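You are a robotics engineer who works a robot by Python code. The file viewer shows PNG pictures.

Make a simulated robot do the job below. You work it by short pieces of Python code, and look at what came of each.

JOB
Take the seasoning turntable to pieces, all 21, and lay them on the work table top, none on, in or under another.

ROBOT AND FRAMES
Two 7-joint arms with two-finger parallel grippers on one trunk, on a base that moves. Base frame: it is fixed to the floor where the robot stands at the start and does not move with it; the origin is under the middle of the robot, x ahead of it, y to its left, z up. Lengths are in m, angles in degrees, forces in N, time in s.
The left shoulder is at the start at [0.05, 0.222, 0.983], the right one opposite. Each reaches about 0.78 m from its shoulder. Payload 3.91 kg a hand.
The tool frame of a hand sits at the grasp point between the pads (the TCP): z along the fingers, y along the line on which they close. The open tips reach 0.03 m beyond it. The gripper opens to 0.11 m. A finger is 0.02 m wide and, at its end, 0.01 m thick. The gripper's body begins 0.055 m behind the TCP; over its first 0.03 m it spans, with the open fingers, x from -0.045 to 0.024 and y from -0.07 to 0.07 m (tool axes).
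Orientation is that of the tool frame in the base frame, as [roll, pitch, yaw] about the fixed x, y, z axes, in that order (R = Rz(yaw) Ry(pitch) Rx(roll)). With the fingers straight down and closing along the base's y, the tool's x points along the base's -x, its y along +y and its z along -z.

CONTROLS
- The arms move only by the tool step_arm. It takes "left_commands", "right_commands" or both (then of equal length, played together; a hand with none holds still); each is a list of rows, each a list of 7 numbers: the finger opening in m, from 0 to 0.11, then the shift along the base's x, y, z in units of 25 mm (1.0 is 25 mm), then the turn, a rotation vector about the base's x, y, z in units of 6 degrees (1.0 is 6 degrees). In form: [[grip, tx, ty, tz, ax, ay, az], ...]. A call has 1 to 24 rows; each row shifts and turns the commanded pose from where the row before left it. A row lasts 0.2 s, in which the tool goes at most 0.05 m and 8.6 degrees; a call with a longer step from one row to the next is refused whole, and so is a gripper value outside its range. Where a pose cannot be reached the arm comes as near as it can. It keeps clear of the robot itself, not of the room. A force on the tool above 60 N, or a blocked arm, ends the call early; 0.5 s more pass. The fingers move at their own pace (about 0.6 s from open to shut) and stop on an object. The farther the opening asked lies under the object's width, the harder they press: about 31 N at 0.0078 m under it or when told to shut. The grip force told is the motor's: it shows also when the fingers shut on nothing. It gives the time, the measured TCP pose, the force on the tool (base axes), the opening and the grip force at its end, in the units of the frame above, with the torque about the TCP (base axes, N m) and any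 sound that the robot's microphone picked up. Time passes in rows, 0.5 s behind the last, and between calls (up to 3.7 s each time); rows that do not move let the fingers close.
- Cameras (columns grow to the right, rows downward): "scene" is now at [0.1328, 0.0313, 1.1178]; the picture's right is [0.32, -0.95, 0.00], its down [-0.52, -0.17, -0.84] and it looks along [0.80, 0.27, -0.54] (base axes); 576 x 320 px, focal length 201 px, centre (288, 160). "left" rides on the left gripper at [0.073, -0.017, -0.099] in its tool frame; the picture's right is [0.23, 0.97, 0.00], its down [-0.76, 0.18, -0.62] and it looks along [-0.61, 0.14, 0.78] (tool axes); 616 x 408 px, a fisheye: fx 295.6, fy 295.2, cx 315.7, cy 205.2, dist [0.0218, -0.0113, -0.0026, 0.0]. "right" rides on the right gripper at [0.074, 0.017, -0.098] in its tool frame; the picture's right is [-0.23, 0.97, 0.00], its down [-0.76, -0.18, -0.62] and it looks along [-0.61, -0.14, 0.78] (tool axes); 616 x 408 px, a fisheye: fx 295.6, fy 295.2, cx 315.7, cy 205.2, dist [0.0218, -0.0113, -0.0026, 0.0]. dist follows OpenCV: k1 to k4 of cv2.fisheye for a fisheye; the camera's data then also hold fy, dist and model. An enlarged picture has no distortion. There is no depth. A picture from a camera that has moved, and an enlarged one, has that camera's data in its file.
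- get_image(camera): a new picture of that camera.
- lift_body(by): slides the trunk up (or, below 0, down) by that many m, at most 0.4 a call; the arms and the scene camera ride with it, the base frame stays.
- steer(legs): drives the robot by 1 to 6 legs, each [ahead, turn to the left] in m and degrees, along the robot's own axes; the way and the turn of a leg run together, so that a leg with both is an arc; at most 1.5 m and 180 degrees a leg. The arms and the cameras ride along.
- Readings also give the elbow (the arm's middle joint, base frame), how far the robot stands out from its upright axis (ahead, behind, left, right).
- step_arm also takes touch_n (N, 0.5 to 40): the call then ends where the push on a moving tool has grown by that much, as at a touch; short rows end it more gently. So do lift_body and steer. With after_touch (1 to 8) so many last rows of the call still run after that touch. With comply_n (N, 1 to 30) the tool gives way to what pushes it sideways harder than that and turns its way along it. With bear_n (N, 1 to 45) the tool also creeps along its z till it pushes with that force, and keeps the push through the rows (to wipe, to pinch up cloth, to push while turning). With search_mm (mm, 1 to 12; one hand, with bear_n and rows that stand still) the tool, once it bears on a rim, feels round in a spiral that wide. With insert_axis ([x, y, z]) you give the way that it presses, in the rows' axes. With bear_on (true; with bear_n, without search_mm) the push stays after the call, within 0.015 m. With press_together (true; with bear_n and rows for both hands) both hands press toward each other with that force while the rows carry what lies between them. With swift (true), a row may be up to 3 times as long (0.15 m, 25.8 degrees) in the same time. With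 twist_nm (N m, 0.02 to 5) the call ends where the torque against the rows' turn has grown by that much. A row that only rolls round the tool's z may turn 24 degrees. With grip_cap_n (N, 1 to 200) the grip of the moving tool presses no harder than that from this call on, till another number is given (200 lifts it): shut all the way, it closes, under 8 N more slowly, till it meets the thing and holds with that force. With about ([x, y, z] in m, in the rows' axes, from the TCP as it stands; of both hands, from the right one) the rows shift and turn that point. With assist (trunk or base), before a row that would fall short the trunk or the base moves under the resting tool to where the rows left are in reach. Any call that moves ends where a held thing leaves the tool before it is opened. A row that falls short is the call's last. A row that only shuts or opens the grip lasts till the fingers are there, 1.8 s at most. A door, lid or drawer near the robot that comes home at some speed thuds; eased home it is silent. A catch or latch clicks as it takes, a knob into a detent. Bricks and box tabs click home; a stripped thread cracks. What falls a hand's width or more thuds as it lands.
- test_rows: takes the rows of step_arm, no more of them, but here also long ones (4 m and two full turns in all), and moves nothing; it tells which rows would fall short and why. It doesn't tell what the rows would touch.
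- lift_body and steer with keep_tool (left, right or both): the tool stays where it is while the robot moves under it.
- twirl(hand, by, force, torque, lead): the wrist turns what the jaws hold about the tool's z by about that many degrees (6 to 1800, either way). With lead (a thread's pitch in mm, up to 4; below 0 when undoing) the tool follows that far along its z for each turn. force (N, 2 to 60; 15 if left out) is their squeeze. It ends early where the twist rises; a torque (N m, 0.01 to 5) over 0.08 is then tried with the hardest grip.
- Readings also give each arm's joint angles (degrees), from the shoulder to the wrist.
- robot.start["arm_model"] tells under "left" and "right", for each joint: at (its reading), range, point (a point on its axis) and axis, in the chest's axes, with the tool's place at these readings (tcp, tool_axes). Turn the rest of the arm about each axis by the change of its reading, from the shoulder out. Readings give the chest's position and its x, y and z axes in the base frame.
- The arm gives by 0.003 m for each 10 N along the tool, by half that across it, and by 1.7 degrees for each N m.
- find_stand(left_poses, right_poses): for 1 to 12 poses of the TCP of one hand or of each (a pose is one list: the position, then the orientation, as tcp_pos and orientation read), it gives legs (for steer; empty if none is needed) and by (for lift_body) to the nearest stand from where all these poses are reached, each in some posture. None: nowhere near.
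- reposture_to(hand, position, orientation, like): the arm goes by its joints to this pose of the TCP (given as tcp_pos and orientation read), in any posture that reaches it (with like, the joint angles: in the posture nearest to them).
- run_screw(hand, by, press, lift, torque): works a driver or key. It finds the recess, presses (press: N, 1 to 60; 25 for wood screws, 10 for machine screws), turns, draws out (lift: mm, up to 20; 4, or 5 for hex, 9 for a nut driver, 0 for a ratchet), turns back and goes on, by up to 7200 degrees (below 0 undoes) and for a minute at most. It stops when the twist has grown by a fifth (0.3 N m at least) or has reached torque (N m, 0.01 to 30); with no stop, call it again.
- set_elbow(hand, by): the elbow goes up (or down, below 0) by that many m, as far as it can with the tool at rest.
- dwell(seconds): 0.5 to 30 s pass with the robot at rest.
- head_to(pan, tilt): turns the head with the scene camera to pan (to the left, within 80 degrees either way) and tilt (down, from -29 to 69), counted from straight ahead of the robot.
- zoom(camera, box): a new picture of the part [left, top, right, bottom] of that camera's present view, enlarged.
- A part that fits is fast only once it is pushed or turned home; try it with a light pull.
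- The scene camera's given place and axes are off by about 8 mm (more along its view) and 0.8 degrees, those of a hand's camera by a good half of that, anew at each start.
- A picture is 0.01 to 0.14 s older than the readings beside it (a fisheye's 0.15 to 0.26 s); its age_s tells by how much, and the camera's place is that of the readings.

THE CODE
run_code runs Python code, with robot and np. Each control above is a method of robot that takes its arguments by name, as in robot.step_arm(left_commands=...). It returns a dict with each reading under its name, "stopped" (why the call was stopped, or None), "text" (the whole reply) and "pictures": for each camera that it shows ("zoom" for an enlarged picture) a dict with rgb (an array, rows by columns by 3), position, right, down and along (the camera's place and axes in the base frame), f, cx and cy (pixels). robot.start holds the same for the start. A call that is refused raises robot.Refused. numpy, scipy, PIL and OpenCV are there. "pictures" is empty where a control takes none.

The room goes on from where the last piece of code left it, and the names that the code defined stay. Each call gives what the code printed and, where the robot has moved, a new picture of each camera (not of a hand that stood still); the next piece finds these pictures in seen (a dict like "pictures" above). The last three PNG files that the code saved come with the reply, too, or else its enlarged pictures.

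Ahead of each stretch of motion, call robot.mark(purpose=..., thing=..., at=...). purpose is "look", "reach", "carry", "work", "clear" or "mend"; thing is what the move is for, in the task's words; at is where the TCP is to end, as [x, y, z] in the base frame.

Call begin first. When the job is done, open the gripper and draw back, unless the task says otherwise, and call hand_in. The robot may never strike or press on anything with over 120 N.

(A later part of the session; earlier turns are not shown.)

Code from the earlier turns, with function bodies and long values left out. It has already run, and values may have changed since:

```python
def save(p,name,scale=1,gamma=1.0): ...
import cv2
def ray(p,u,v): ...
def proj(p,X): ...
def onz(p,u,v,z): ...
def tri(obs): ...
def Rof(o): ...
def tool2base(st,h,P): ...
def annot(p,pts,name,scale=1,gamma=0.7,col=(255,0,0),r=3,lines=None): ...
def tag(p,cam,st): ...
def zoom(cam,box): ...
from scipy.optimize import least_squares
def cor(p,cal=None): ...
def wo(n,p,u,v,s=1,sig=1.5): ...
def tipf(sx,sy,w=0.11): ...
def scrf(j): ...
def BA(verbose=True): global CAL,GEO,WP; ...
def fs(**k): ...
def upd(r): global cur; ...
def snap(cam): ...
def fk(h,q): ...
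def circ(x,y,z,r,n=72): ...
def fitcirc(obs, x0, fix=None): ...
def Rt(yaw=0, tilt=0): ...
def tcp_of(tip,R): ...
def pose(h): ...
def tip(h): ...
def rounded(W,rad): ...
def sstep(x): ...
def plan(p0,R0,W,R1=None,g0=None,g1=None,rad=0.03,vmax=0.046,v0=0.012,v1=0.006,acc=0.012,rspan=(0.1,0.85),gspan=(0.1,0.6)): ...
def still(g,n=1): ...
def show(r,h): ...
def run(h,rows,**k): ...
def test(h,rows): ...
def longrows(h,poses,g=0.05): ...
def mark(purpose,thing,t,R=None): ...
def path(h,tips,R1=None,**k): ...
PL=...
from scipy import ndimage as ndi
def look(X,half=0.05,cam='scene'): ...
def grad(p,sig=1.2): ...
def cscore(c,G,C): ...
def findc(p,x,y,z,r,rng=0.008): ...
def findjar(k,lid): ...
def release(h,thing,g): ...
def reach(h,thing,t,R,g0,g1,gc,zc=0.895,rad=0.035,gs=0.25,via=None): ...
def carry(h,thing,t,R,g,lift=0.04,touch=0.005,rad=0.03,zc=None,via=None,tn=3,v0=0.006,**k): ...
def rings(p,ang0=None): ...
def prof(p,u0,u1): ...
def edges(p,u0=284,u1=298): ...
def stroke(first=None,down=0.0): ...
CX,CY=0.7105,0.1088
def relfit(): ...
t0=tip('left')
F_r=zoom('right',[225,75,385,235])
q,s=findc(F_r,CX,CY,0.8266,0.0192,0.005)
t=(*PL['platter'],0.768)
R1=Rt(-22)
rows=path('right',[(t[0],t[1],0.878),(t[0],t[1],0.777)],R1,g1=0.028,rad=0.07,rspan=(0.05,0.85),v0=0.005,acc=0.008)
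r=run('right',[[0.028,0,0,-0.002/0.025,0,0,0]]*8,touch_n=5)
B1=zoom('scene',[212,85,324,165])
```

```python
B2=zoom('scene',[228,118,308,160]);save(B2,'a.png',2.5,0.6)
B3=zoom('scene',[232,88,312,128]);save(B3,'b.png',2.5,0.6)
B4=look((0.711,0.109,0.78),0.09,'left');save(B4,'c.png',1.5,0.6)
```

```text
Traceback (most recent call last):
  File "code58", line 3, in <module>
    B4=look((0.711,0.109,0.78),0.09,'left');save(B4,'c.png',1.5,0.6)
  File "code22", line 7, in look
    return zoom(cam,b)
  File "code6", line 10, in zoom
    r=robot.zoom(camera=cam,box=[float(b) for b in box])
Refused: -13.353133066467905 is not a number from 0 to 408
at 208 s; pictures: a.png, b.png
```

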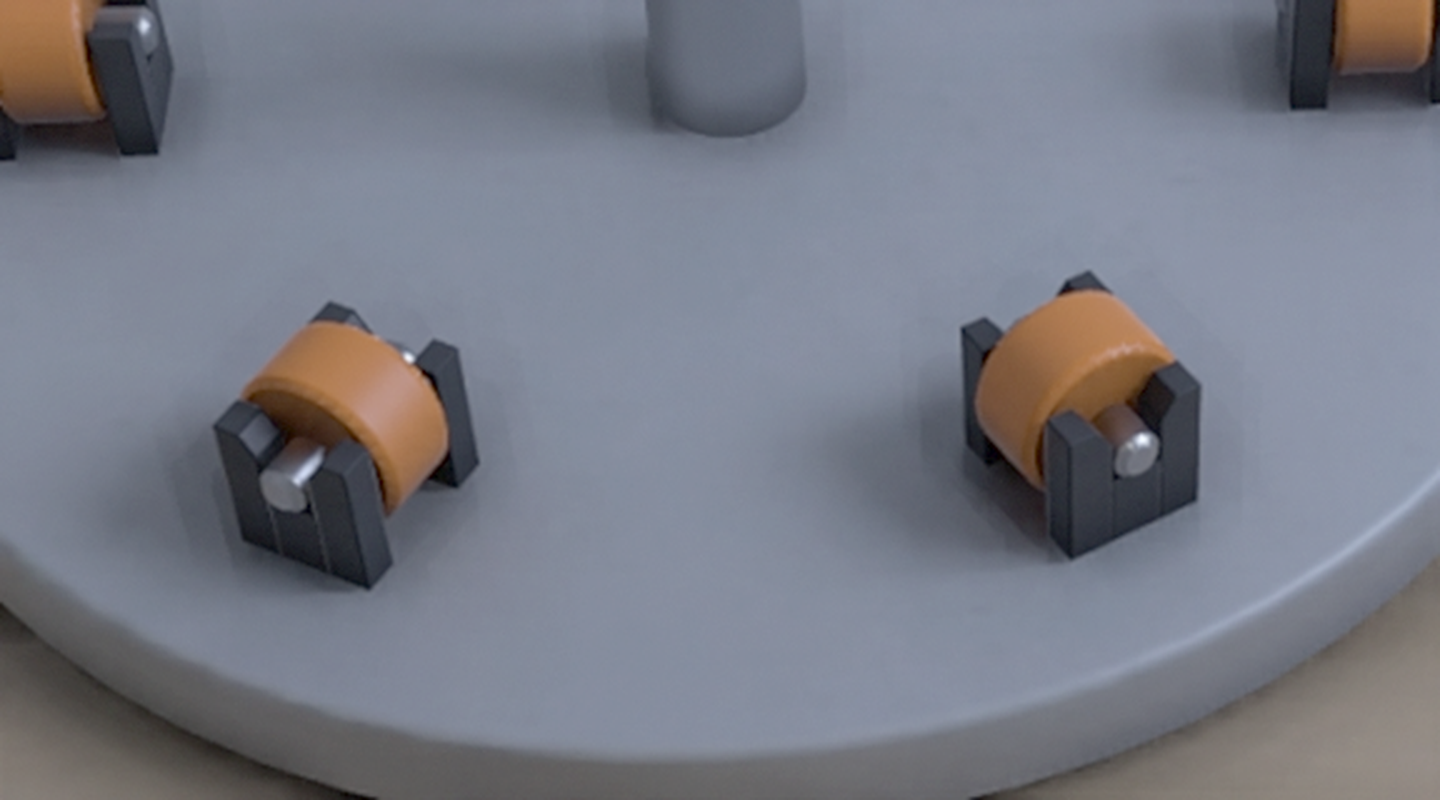

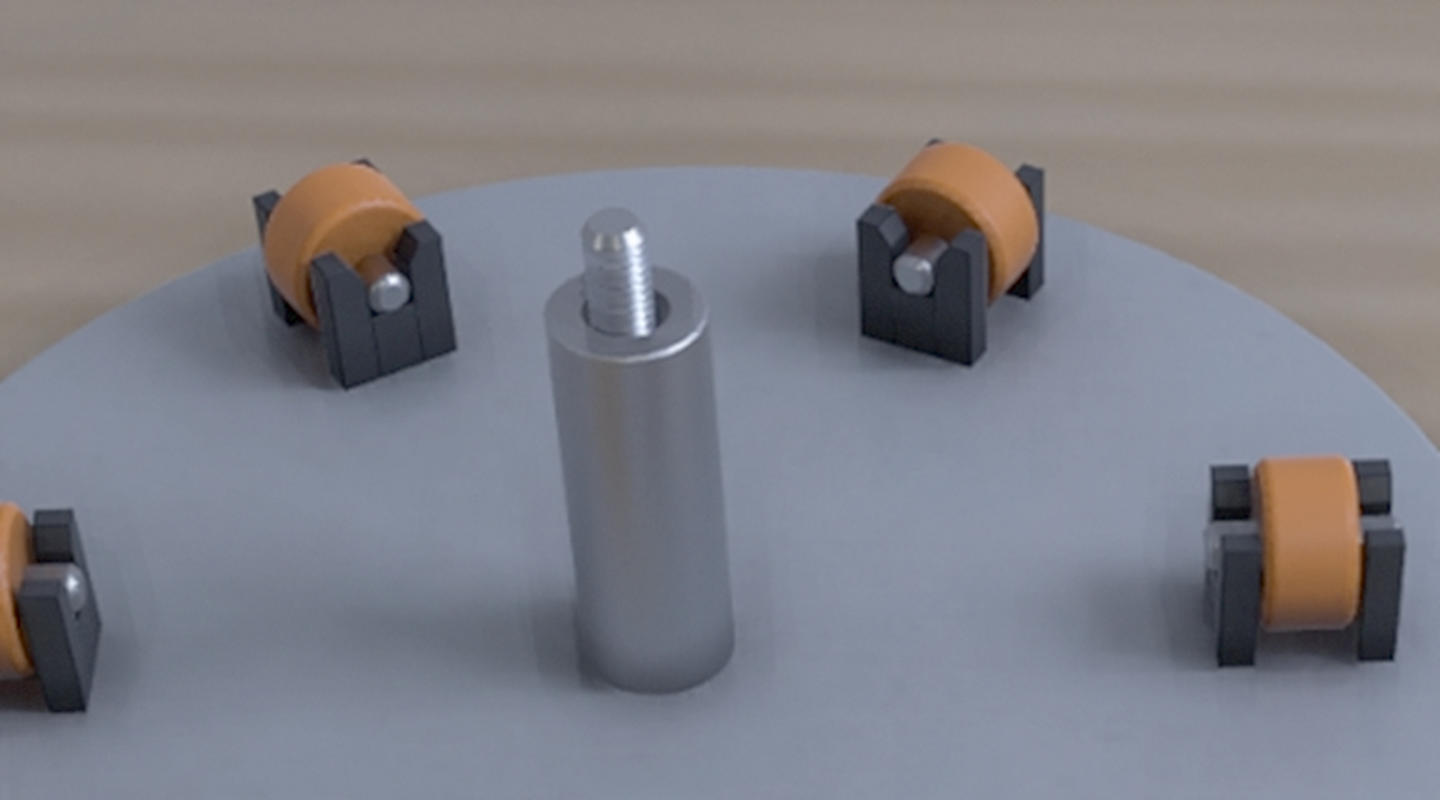

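```python
def RP(P,k,a,t,z):
    th=np.radians(30+60*k+P['phi']);u=np.array([np.cos(th),np.sin(th),0]);v=np.array([-np.sin(th),np.cos(th),0])
    return np.array([P['cx'],P['cy'],0])+(P['R']+a)*u+t*v+[0,0,z]
# k:0 back-left,1 left,2 front-left,3 front-right,4 right,5 back-right
OB=[(B2,2,'o',-1,0,243,539),(B2,2,'o',1,0,370,588),(B2,2,'i',1,0,391,563),(B2,2,'o',-1,1,214,427),(B2,2,'-o',1,0,479,463),(B2,2,'-i',1,0,457,487),(B2,2,'-o',1,1,458,348),
(B2,3,'o',-1,0,1072,558),(B2,3,'o',1,0,1198,499),(B2,3,'o',-1,1,1071,444),(B2,3,'o',1,1,1200,385),(B2,3,'-o',-1,1,961,327),
(B3,0,'-o',1,0,345,388),(B3,0,'-o',-1,0,456,348),(B3,0,'-o',1,1,326,279),(B3,0,'-o',-1,1,440,234),
(B3,5,'-o',1,0,862,333),(B3,5,'-o',-1,0,972,365),(B3,5,'-o',1,1,858,220),(B3,5,'-o',-1,1,972,252),
(B3,4,'-o',-1,0,1219,665),(B3,4,'-i',-1,0,1254,664),(B3,4,'i',-1,0,1359,660),(B3,4,'o',-1,0,1394,659),(B3,4,'o',-1,1,1403,545),(B3,4,'-i',-1,1,1258,550),
(B3,1,'-o',1,0,85,711),(B3,1,'-i',1,0,50,712)]
AX=[(B2,2,1,285,488),(B2,3,1,1138,455),(B3,0,-1,393,294),(B3,5,-1,911,275)]
keys=['cy','z0','R','phi','w','i','o','h','za','la'];P0=dict(cx=0.7105,cy=.109,z0=.772,R=.085,phi=0,w=.01,i=.007,o=.012,h=.022,za=.014,la=.013)
def rres(x):
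    P=dict(P0,**dict(zip(keys,x)));r=[]
    for p,k,a,t,top,u,v in OB:
        aa=(-1 if a[0]=='-' else 1)*P[a[-1]]
        r+=list(proj(cor(p),RP(P,k,aa,t*P['w'],P['z0']+top*P['h']))[0]*2.5-[u,v])
    for p,k,s,u,v in AX: r+=list(proj(cor(p),RP(P,k,s*P['la'],0,P['z0']+P['za']))[0]*2.5-[u,v])
    return np.array(r)
s=least_squares(rres,[P0[k] for k in keys],x_scale=[.001]*3+[1]+[.001]*6,loss='soft_l1',f_scale=3);PM=dict(P0,**dict(zip(keys,s.x)));print({k:round(float(v),4) for k,v in PM.items()});print(s.fun.round(0))
def wheel(P,k,rw,hw):
    a=np.linspace(0,2*np.pi,49)
    return [np.array([RP(P,k,s*hw,rw*np.cos(b),P['z0']+P['za']+rw*np.sin(b)) for b in a]) for s in(-1,1)]
L=sum([wheel(PM,k,0.012,0.006) for k in range(6)],[])
annot(cor(B2),None,'a.png',2.5,0.6,lines=L);annot(cor(B3),None,'b.png',2.5,0.6,lines=L+[circ(PM['cx'],PM['cy'],z,.01) for z in(PM['z0'],.828)])
```

```text
{'cx': 0.7105, 'cy': 0.1092, 'z0': 0.7772, 'R': 0.0849, 'phi': 3.7404, 'w': 0.0088, 'i': 0.007, 'o': 0.0115, 'h': 0.0184, 'za': 0.0126, 'la': 0.0121}
[ 0. -0. -0.  0.  1. -0. -0. -1. -1. -1.  1. -1. -1.  1. -1. -0. -1. -1. -1.  1.  0. -1.  1.  1.  0.  1.  0.  0. -0. -3.  0.  2.  0.  0. -1.  1. -1.
  1. -2.  1.  0.  1. -0.  0.  1.  0.  0. -0.  2. -0.  2.  0.  1. -0.  1.  0. -1.  2.  0. -1. -2. -0.  1. -0.]
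at 208 s; pictures: a.png, b.png
```

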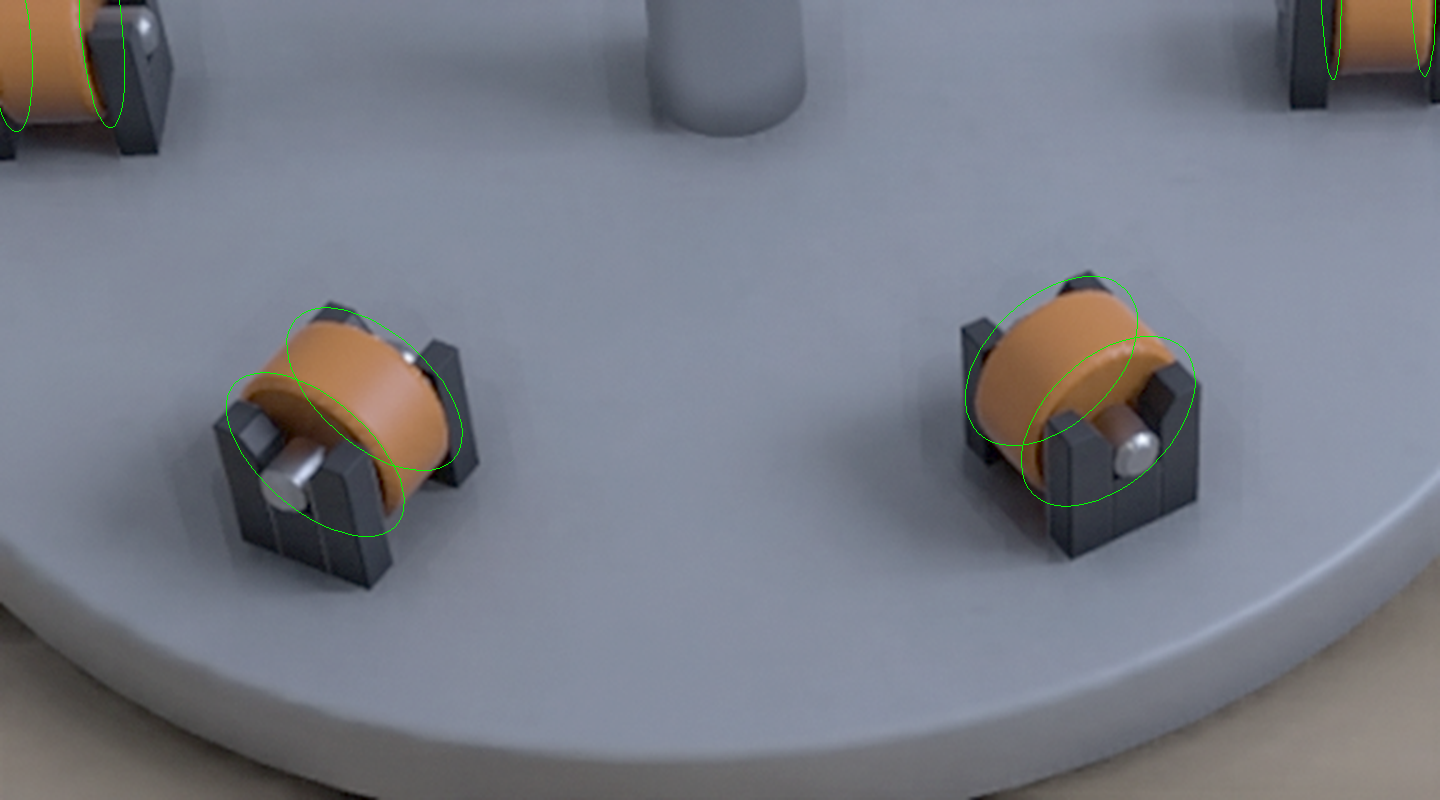

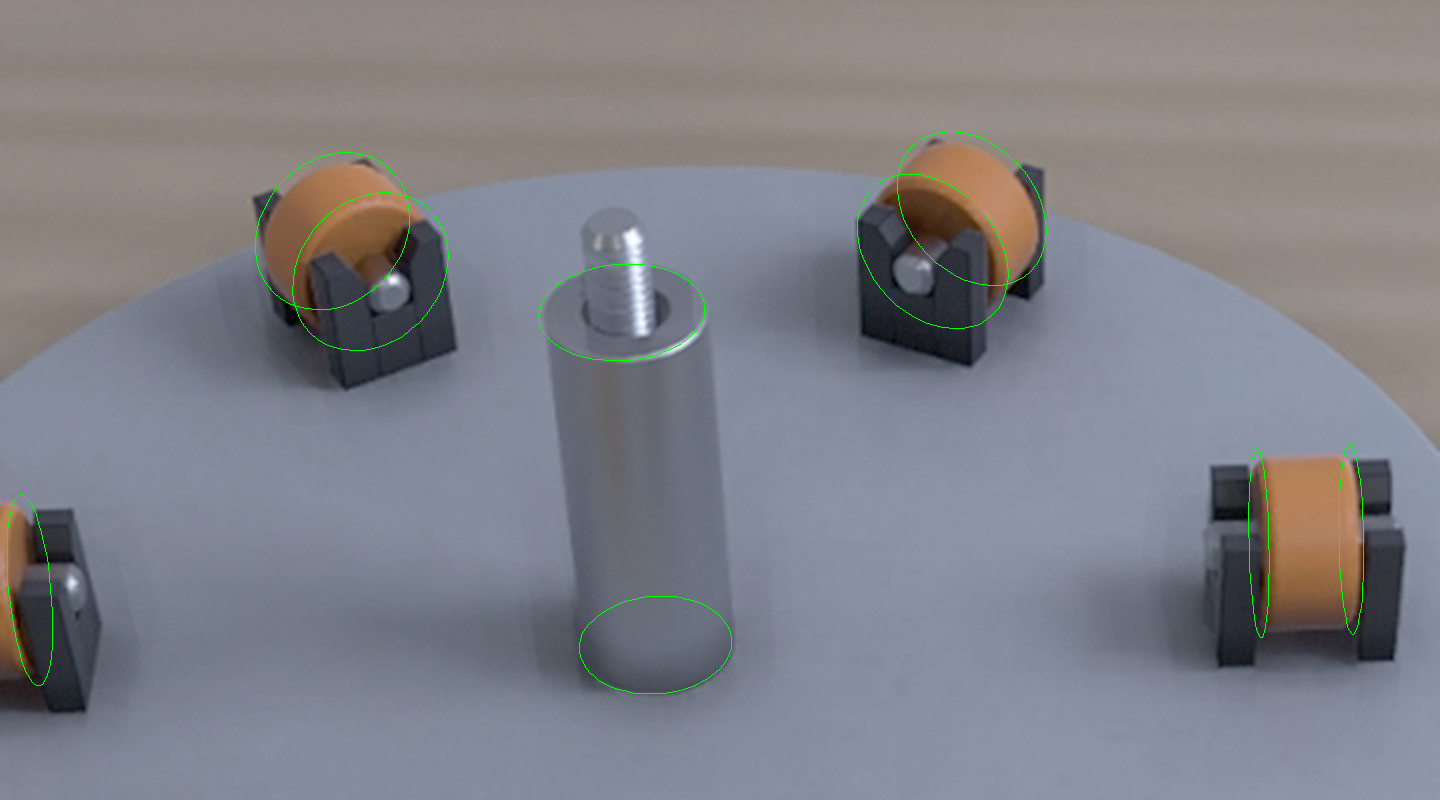

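```python
release('right','platter',0.056)
CX,CY=0.7105,0.1092
r=reach('right','sleeve',(CX,CY,0.806),Rt(0),0.056,0.038,None,zc=0.872,rad=0.04,gs=0.2)
F_r=zoom('right',[235,75,375,235]);q,s=findc(F_r,CX,CY,0.828,0.01,0.005);print(q,s)
annot(cor(F_r),None,'a.png',1.3,0.55,lines=[circ(*q,0.828,0.01)])
save(look((CX,CY,0.81),0.045),'b.png',1.5,0.55)
```

```text
right t 208.5 stop: None tip [ 0.7009 -0.4544  0.7707] ori [-180.0, -0.1, 157.7] F [0.1, -0.7, -0.2] T [0.04, -0.02, -0.03] w 0.0565 gf 0.0
   > left_mean force: [0.06, -0.02, 0.14]
   > right_mean force: [-0.19, 0.09, -1.07]
   > right joints allow a turn about the tool's z of: [330.0, -10.0]
right t 212.6 stop: None tip [0.709  0.1121 0.8039] ori [179.7, -0.1, -179.8] F [-0.4, 0.5, -0.4] T [-0.02, 0.03, 0.0] w 0.0382 gf 0.0
   > right joints allow a turn about the tool's z of: [310.0, -50.0]
[0.7107 0.1077] 0.021156021100140355
at 213 s; pictures: scene, right, a.png, b.png
```

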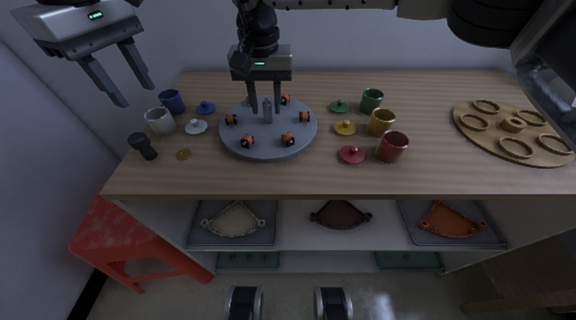

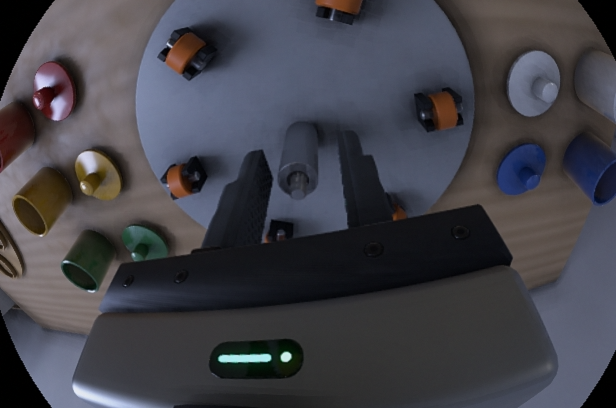

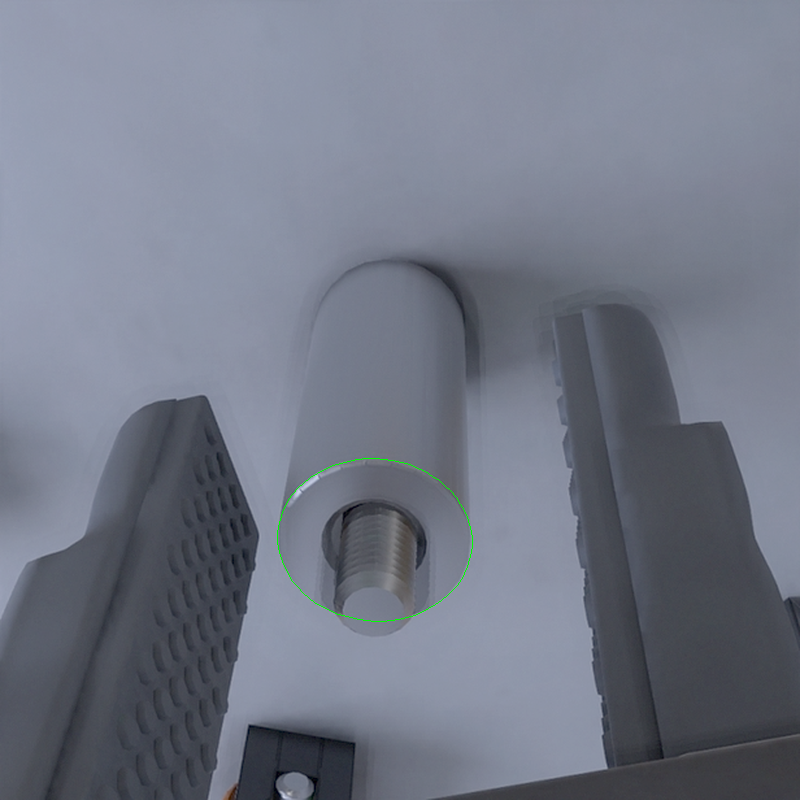

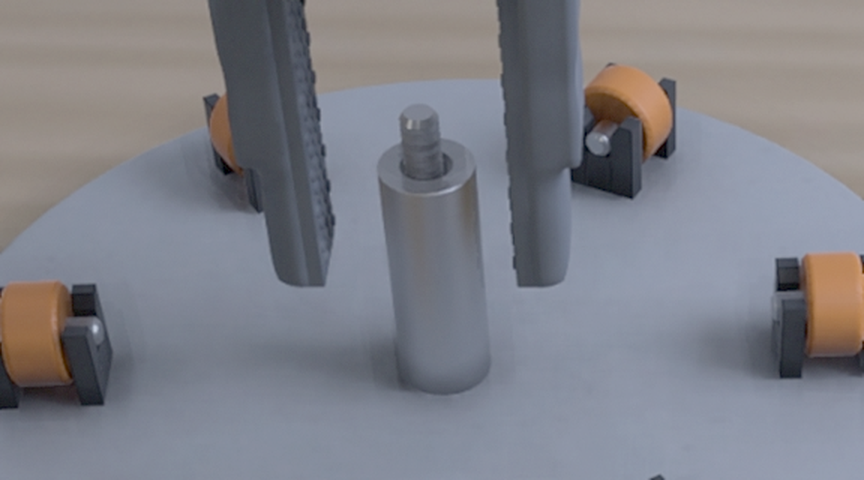

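```python
mark('reach','sleeve',(CX,CY,0.804),Rt(0))
r=run('right',[[0.032,0.0013/.025,-0.0037/.025,0,0,0,0]]+still(0.014,3))
assert 0.017<r['right_gripper_width']<0.022
z0=tip('right')[2]
PL['sleeve']=(0.60,-0.315);t=(*PL['sleeve'],z0-0.018);R1=Rt(-10)
mark('carry','sleeve',t,R1)
r=run('right',[[0.014,0,0,d/25,0,0,0] for d in(2,4,5,5)],touch_n=8)
assert not r['stopped']
t0=tip('right')
rows=path('right',[(t0[0],t0[1],z0+0.095),(t[0],t[1],z0+0.085),(t[0],t[1],t[2]+0.005)],R1,g1=0.014,rad=[0.022,0.06],v0=0.008,acc=0.008,rspan=(0.2,0.85))
print(len(rows),test('right',rows))
r=run('right',rows)
assert not r['stopped']
r=run('right',[[0.014,0,0,-0.002/0.025,0,0,0]]*6,touch_n=3)
save(look(tip('right'),0.06),'a.png',1.5,0.6)
B1=zoom('scene',[212,85,324,165]);annot(cor(B1),None,'b.png',2,0.6,lines=sum([wheel(PM,k,0.011,0.006) for k in range(6)],[]))
```

```text
right t 214.1 stop: None tip [0.71   0.1079 0.8045] ori [179.6, 0.0, -179.6] F [1.1, 3.1, 0.0] T [0.05, 0.0, -0.02] w 0.0184 gf 15.8
   > left_mean force: [0.16, 0.25, 0.08]
   > right_mean force: [0.25, 3.12, 0.05]
   > right joints allow a turn about the tool's z of: [310.0, -50.0]
right t 215.3 stop: None tip [0.71   0.1069 0.8184] ori [179.3, -0.1, -179.7] F [-0.3, 4.5, -2.5] T [0.12, -0.04, 0.01] w 0.0182 gf 15.5
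   > right joints allow a turn about the tool's z of: [310.0, -50.0]
17 every row is in reach
right t 217.0 stop: stopped in row 7 (right hand): the held thing left the tool; the commanded pose is now the measured one tip [0.6945 0.0411 0.9031] ori [179.7, 0.3, -179.4] F [-0.1, 0.0, -0.2] T [0.04, -0.03, 0.05] w 0.0134 gf 0.1
   > right joints allow a turn about the tool's z of: [310.0, -50.0]
   > stopped in row 7 (right hand): the held thing left the tool; the commanded pose is now the measured one
Traceback (most recent call last):
  File "code61", line 13, in <module>
    assert not r['stopped']
           ^^^^^^^^^^^^^^^^
AssertionError
at 217 s; pictures: scene, right
```

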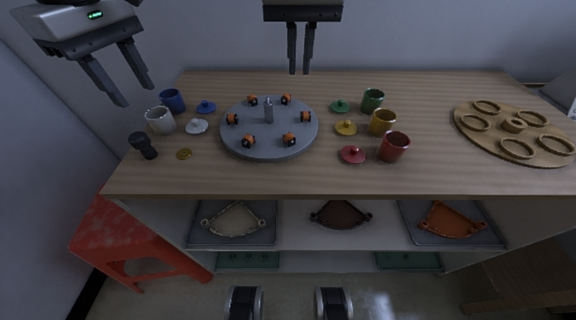

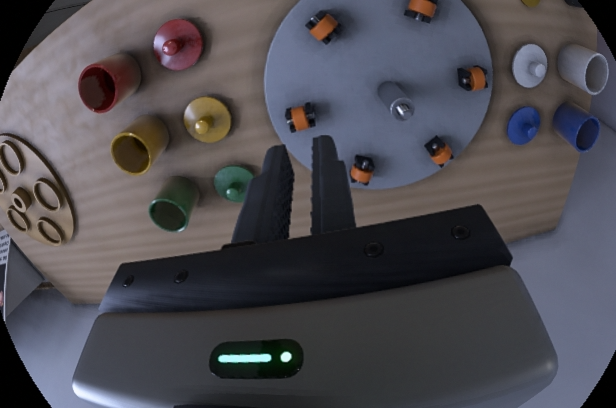

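```python
print(np.cumsum(np.array(rows)[:,1:4]*0.025,axis=0)[:9]+t0)
print(r['text'])
B1=zoom('scene',[212,85,324,165]);annot(cor(B1),None,'a.png',2.5,0.6,lines=sum([wheel(PM,k,0.011,0.006) for k in range(6)],[])+[circ(PM['cx'],PM['cy'],z,.01) for z in(PM['z0'],.828)])
F_r=look((CX,CY,0.81),0.04,'right');save(F_r,'b.png',1.5,0.6)
```

```text
[[ 0.71    0.1069  0.8303]
 [ 0.71    0.107   0.85  ]
 [ 0.71    0.1071  0.8775]
 [ 0.7044  0.0859  0.899 ]
 [ 0.6936  0.0443  0.898 ]
 [ 0.6821  0.0002  0.897 ]
 [ 0.6706 -0.0439  0.8959]
 [ 0.6591 -0.088   0.8949]
 [ 0.6476 -0.1321  0.8938]]
t: 217.0
left_tcp_pos: [0.6356, 0.3192, 0.919]
left_orientation: [-179.7, -0.2, -110.1]
left_contact_force: [-0.3, -0.1, -0.3]
left_ft_torque: [0.01, -0.04, 0.01]
left_gripper_width: 0.0451
left_grasp_force: 0.0
left_joint angles: [103.6, 56.6, -83.0, 104.6, -77.6, 105.4, -59.9]
left_elbow: [0.4427, 0.5204, 1.027]
right_tcp_pos: [0.6943, 0.0409, 0.9331]
right_orientation: [179.7, 0.3, -179.4]
right_contact_force: [-0.1, 0.0, -0.2]
right_ft_torque: [0.04, -0.03, 0.05]
right_gripper_width: 0.0134
right_grasp_force: 0.1
right_joint angles: [114.5, 11.9, -99.5, 74.8, -65.9, 92.0, -119.1]
right_elbow: [0.5397, -0.2045, 1.104]
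right joints allow a turn about the tool's z of: [310.0, -50.0]
trunk travel left (down, up): [-0.225, 0.258]
robot x, y, heading: [0.2179, 0.055, 0.2]
stands out: [0.52, 0.293, 0.525, 0.33]
chest position: [0.22, 0.0581, 0.9832]
chest axes: [[1.0, 0.0023, 0.0001], [-0.0023, 1.0, 0.0005], [-0.0001, -0.0005, 1.0]]
head pan, tilt: [0.0, 49.9]
stopped in row 7 (right hand): the held thing left the tool; the commanded pose is now the measured one
at 217 s; pictures: a.png, b.png
```

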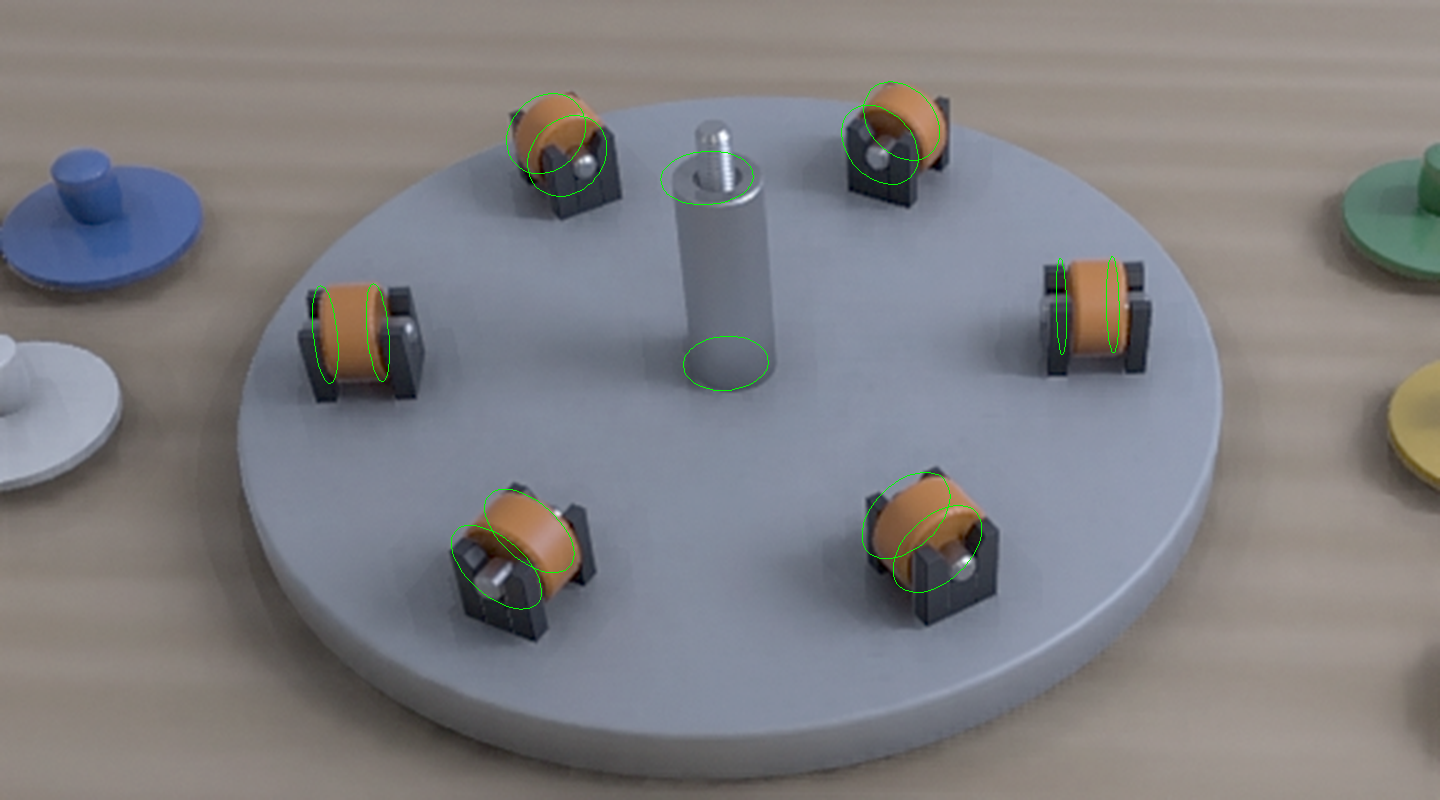

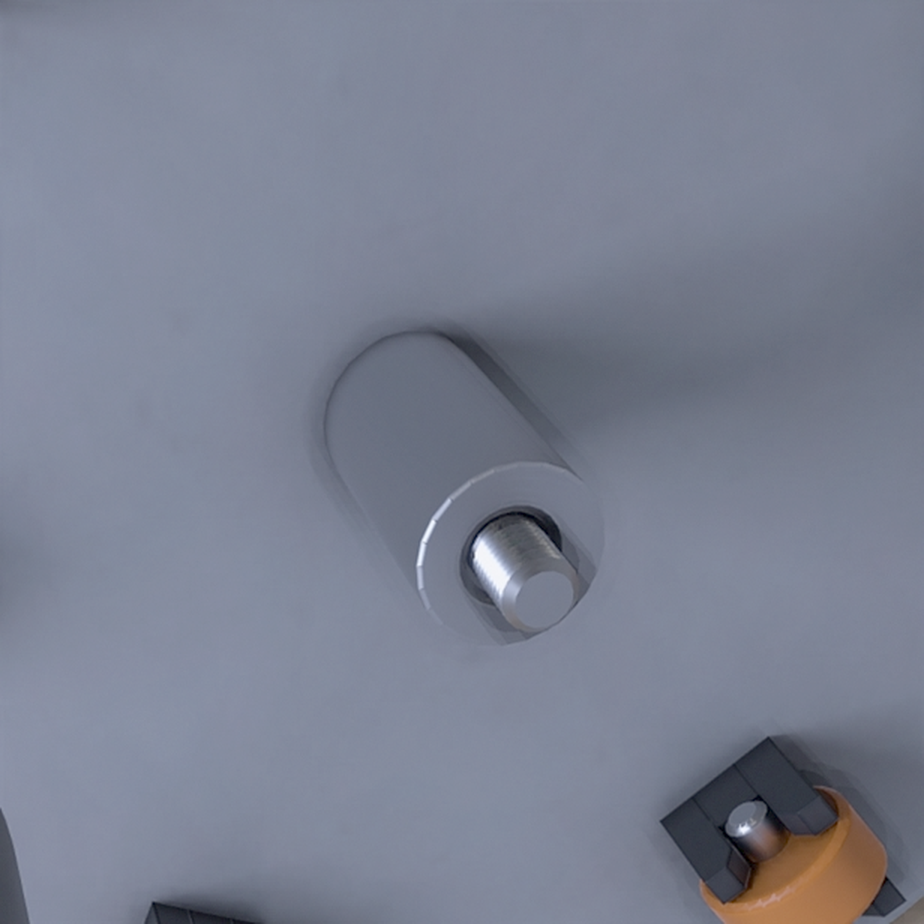

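```python
q,s=findc(F_r,CX,CY,0.828,0.01,0.005);qs,s=findc(look((CX,CY,0.82),0.035),CX,CY,0.828,0.01,0.004);print(q,qs)
t=(0.7105,0.1088,0.788);mark('mend','sleeve',t,Rt(0))
rows=path('right',[(t[0],t[1],0.885),t],Rt(0),g1=0.038,rad=0.03,gspan=(0,1),rspan=(0,0.5),acc=0.008)
r=run('right',rows)
F_r=zoom('right',[235,95,375,250]);q,s=findc(F_r,CX,CY,0.828,0.01,0.005);print(q,s)
annot(cor(F_r),None,'a.png',1.3,0.55,lines=[circ(*q,0.828,0.01),circ(*q,0.7772,0.01)])
save(look((CX,CY,0.80),0.04),'b.png',2,0.55)
```

```text
[0.7153 0.1117] [0.71  0.107]
right t 219.1 stop: None tip [0.7094 0.1095 0.7873] ori [179.8, -0.1, 179.9] F [-0.2, -0.6, 0.0] T [0.01, 0.0, 0.01] w 0.0383 gf 0.1
   > right joints allow a turn about the tool's z of: [310.0, -50.0]
[0.7093 0.1085] 0.017990839604782042
at 219 s; pictures: scene, right, a.png, b.png
```

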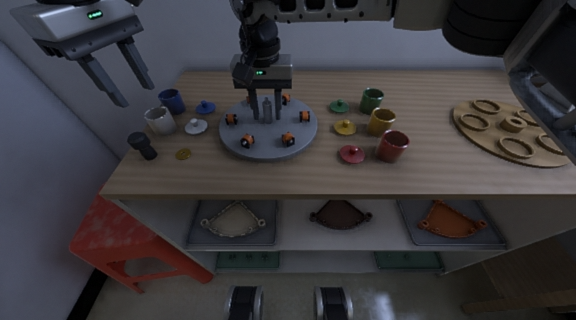

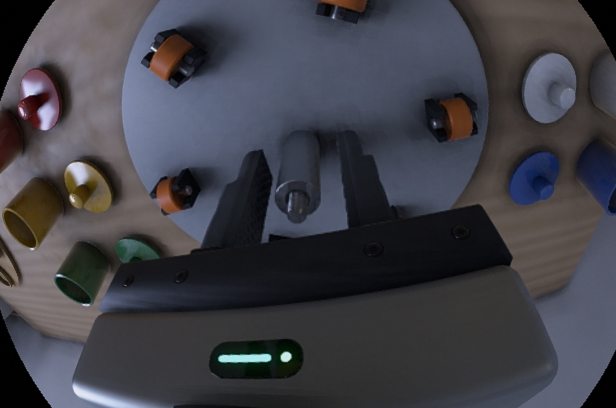

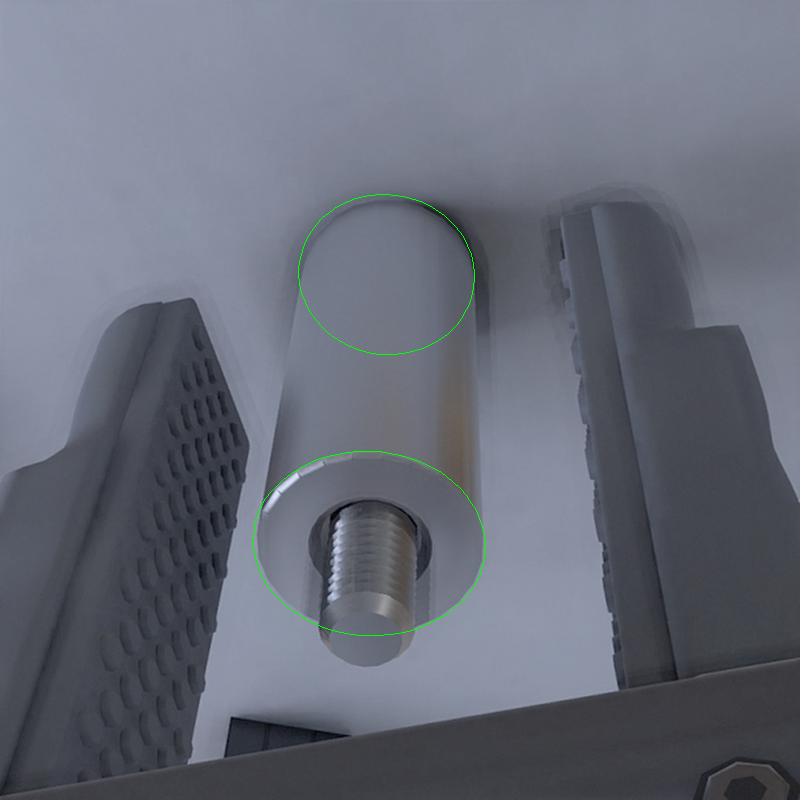

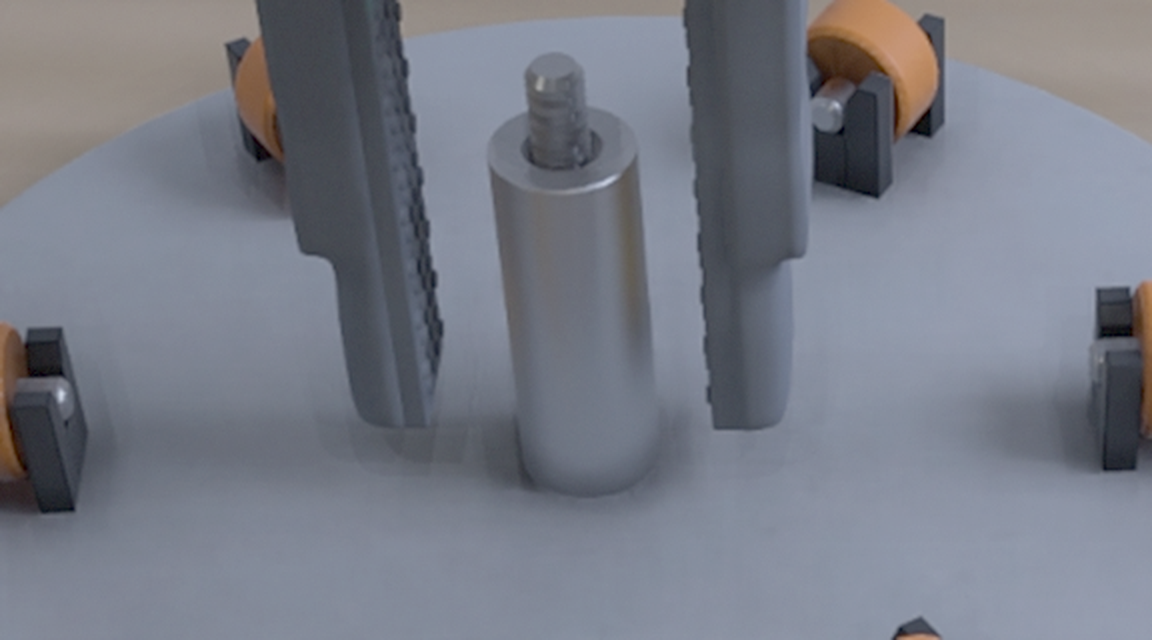

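```python
r=run('right',[[0.030,0,-0.0009/.025,0,0,0,0]]+still(0.011,4))
assert 0.017<r['right_gripper_width']<0.022
F=np.array(r['right_mean force']);d=F[:2]*0.00015*(np.abs(F[:2])>0.8);print(d)
z0=tip('right')[2]
mark('mend','sleeve',tip('right')+[0,0,0.082],Rt(0))
rows=[[0.011,d[0]/.025,d[1]/.025,0.002/.025,0,0,0]]+[[0.011,0,0,0.005/.025,0,0,0]]*16
r=run('right',rows,touch_n=10)
save(look((CX,CY,0.85),0.07),'b.png',2,0.55)
```

```text
right t 220.6 stop: None tip [0.7115 0.1092 0.7895] ori [179.8, -0.1, 179.8] F [1.0, -0.3, 0.1] T [0.0, 0.02, 0.0] w 0.0188 gf 23.4
   > left_mean force: [-0.39, -0.2, -0.08]
   > right_mean force: [-0.02, 0.01, -0.12]
   > right joints allow a turn about the tool's z of: [310.0, -50.0]
[-0.  0.]
right t 224.4 stop: None tip [0.7113 0.1084 0.8692] ori [179.8, -0.1, 179.8] F [0.1, 0.2, -0.8] T [0.0, 0.01, 0.03] w 0.0188 gf 23.9
   > right joints allow a turn about the tool's z of: [310.0, -50.0]
at 224 s; pictures: scene, right, b.png
```

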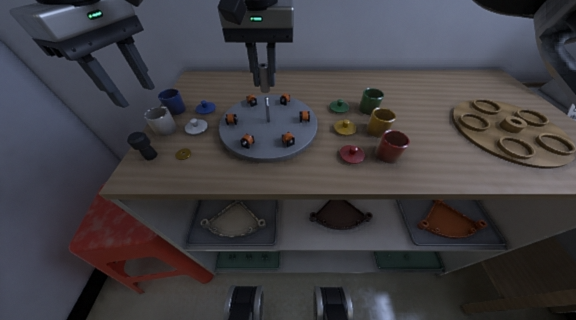

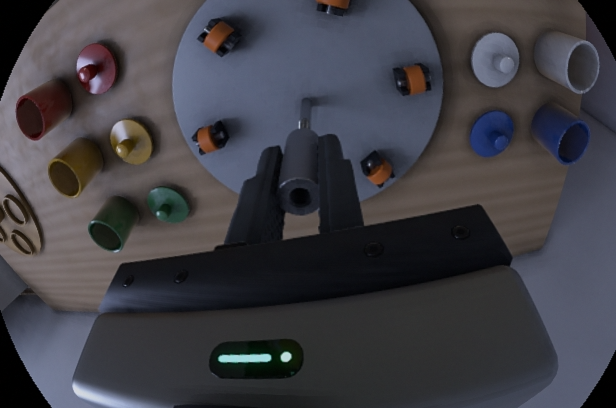

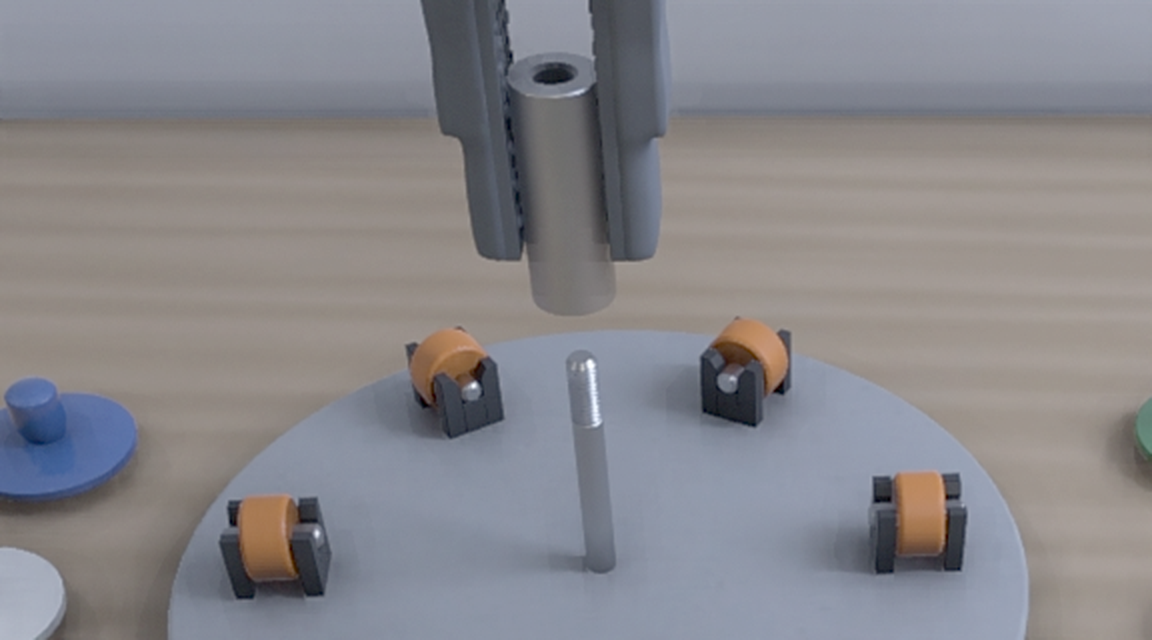

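```python
t=(*PL['sleeve'],0.7705);R1=Rt(-10);mark('carry','sleeve',t,R1)
rows=path('right',[(t[0],t[1],0.868),(t[0],t[1],t[2]+0.005)],R1,g1=0.011,rad=0.07,v0=0.008,acc=0.01,rspan=(0.1,0.85))
r=run('right',rows)
assert not r['stopped']
r=run('right',[[0.011,0,0,-0.002/0.025,0,0,0]]*6,touch_n=3)
save(look(tip('right'),0.06),'a.png',1.5,0.6)
B1=zoom('scene',[212,85,324,165]);annot(cor(B1),None,'b.png',2,0.6,lines=sum([wheel(PM,k,0.011,0.006) for k in range(6)],[]))
RC={k:RP(PM,k,0,0,0)[:2] for k in range(6)};print(RC)
zt=0.784
print(test('right',longrows('right',[((*RC[3],.85),Rt(33.7)),((*RC[3],zt),Rt(33.7)),((.60,-.24,.85),Rt(0)),((.60,-.24,.765),Rt(0)),((*RC[2],.85),Rt(-26.3)),((*RC[2],zt),Rt(-26.3)),((.66,-.24,.85),Rt(0)),((.66,-.24,.765),Rt(0)),
 ((*RC[4],.85),Rt(-86.3)),((*RC[4],zt),Rt(-86.3)),((.72,-.24,.85),Rt(-10)),((.72,-.24,.765),Rt(-10)),((*RC[5],.85),Rt(-26.3)),((*RC[5],zt),Rt(-26.3)),((.78,-.24,.85),Rt(-10)),((.78,-.24,.765),Rt(-10))])))
print(test('left',longrows('left',[((*RC[1],.85),Rt(93.7)),((*RC[1],zt),Rt(93.7)),((.59,.215,.85),Rt(10)),((.59,.215,.765),Rt(10)),((*RC[0],.87),Rt(33.7)),((*RC[0],zt),Rt(33.7)),((.828,.222,.82),Rt(10)),((.828,.222,.765),Rt(10))])))
```

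```text
right t 227.8 stop: None tip [ 0.6002 -0.3163  0.7765] ori [-180.0, -0.1, 170.0] F [-0.3, 0.0, -0.6] T [-0.04, -0.02, -0.01] w 0.0188 gf 23.2
   > right joints allow a turn about the tool's z of: [310.0, -30.0]
right t 229.1 stop: stopped in row 4 (right hand): the force on the tool changed by as much as was asked; the commanded pose now lies on the row's line, as far along as the tool got tip [ 0.6001 -0.3165  0.7729] ori [-180.0, -0.1, 170.0] F [-0.1, 0.0, 0.1] T [-0.01, -0.04, 0.01] w 0.0188 gf 23.0
   > right joints allow a turn about the tool's z of: [310.0, -30.0]
   > stopped in row 4 (right hand): the force on the tool changed by as much as was asked; the commanded pose now lies on the row's line, as far along as the tool got
{0: array([0.7811, 0.1564]), 1: array([0.705 , 0.1939]), 2: array([0.6344, 0.1468]), 3: array([0.6399, 0.0621]), 4: array([0.716 , 0.0245]), 5: array([0.7866, 0.0716])}
every row is in reach
every row is in reach
at 229 s; pictures: scene, right, a.png, b.png
```

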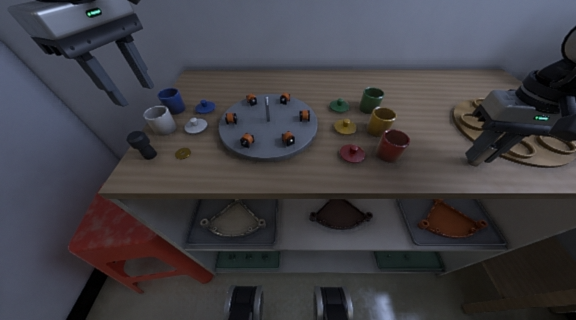

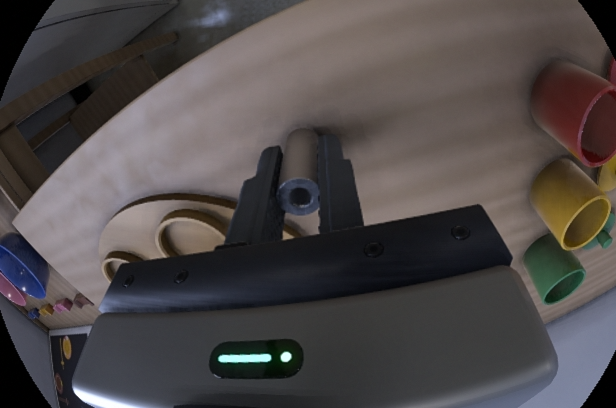

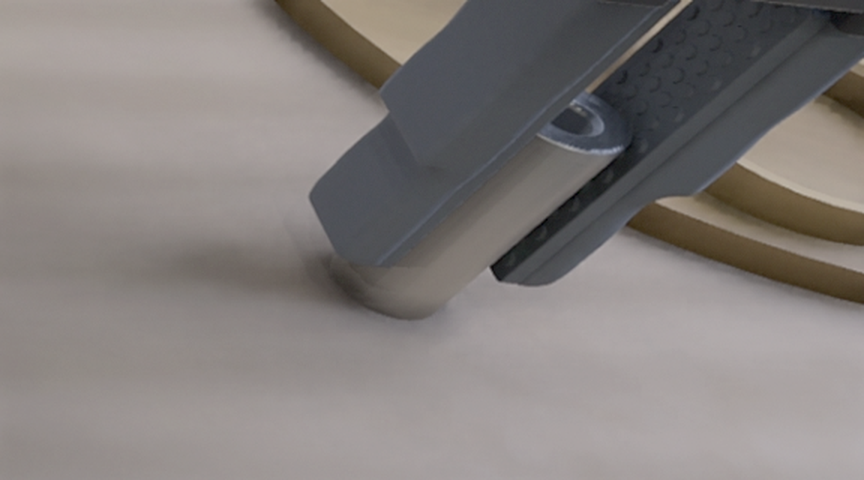

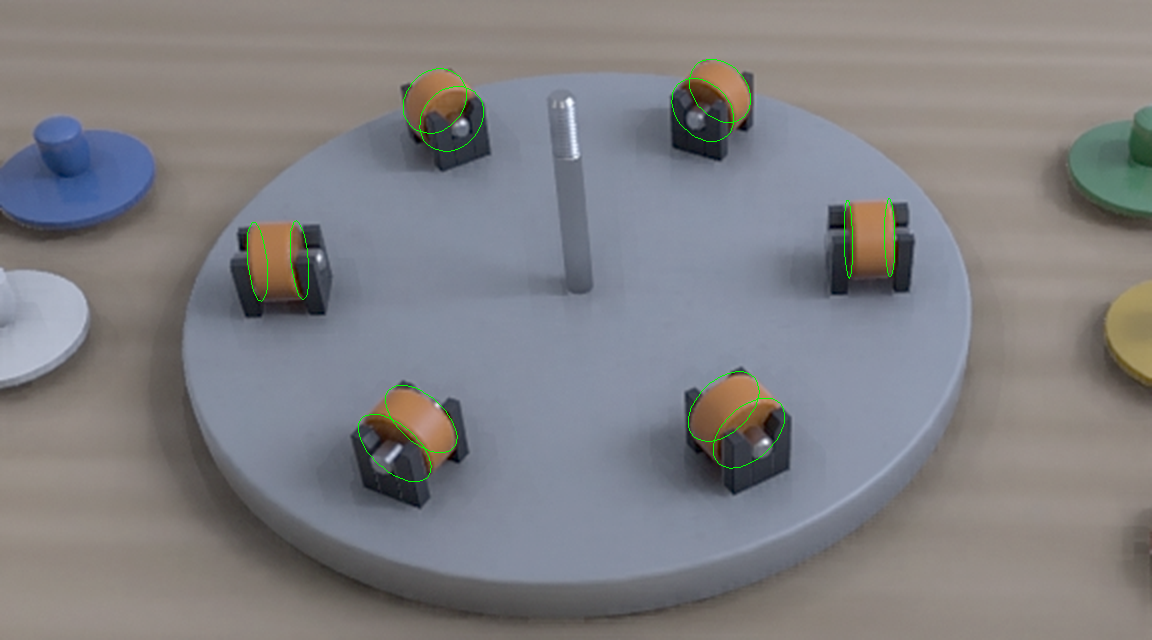

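```python
ZA=PM['z0']+PM['za']
def findwheel(h,k,name='a.png'):
    p=look((*RC[k],ZA),0.024,h);c=cor(p)
    hsv=cv2.cvtColor(cv2.GaussianBlur(p['rgb'],(0,0),1.5),cv2.COLOR_RGB2HSV).astype(int)
    M=(hsv[...,0]<20)&(hsv[...,1]>115)&(hsv[...,2]>25)
    lab,n=ndi.label(M);uv=proj(c,(*RC[k],ZA+0.008))[0]
    M=lab==(1+np.argmax(ndi.sum(M,lab,range(1,n+1))))
    vv,uu=np.nonzero(M&~ndi.binary_erosion(M))
    th=np.radians(30+60*k+PM['phi']);u_=np.array([np.cos(th),np.sin(th),0]);v_=np.array([-np.sin(th),np.cos(th),0])
    # tangent planes through the camera that hold the axle direction: the axle lies on their bisector
    D=np.array([ray(c,a+.5,b+.5)[1] for a,b in zip(uu,vv)]);ang=np.arctan2(D@v_,-D[:,2]);a0,a1=ang.min(),ang.max()
    o=c['position'];hz=o[2]-ZA;tt=(o-[*RC[k],0])@v_+hz*np.tan((a0+a1)/2);dia=2*hz/np.cos((a0+a1)/2)*np.sin((a1-a0)/2)
    X=np.array([*RC[k],ZA])+tt*v_;d=X-tip(h)
    print('wheel',k,'dia',round(dia,4),'tangential off (mm)',round(float(d@v_)*1000,1),'radial off',round(float(d@u_)*1000,1))
    annot(c,None,name,1.2,0.55,lines=[w+tt*v_ for w in wheel(PM,k,0.011,0.006)])
    return (d@v_)*v_,(d@u_)*u_,dia
release('right','sleeve',0.04)
r=reach('right','roller',(*RC[3],0.7845),Rt(33.7),0.04,0.04,None,zc=0.868,rad=0.03)
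dt,dr,dia=findwheel('right',3)
save(look(tip('right'),0.04),'b.png',1.5,0.55)
```

```text
right t 229.7 stop: None tip [ 0.6001 -0.3165  0.7728] ori [-180.0, -0.1, 170.0] F [-0.7, 0.2, 0.6] T [0.02, 0.0, 0.02] w 0.0397 gf 0.0
   > left_mean force: [-0.41, -0.24, -0.02]
   > right_mean force: [-0.14, -0.3, 0.12]
   > right joints allow a turn about the tool's z of: [310.0, -30.0]
right t 233.1 stop: None tip [0.6406 0.0631 0.7837] ori [-179.8, 0.0, -146.3] F [-0.1, -0.2, 0.2] T [-0.01, -0.01, 0.01] w 0.0397 gf 0.0
   > right joints allow a turn about the tool's z of: [340.0, -30.0]
wheel 3 dia 0.0209 tangential off (mm) -0.7 radial off 1.1
at 233 s; pictures: scene, right, a.png, b.png
```

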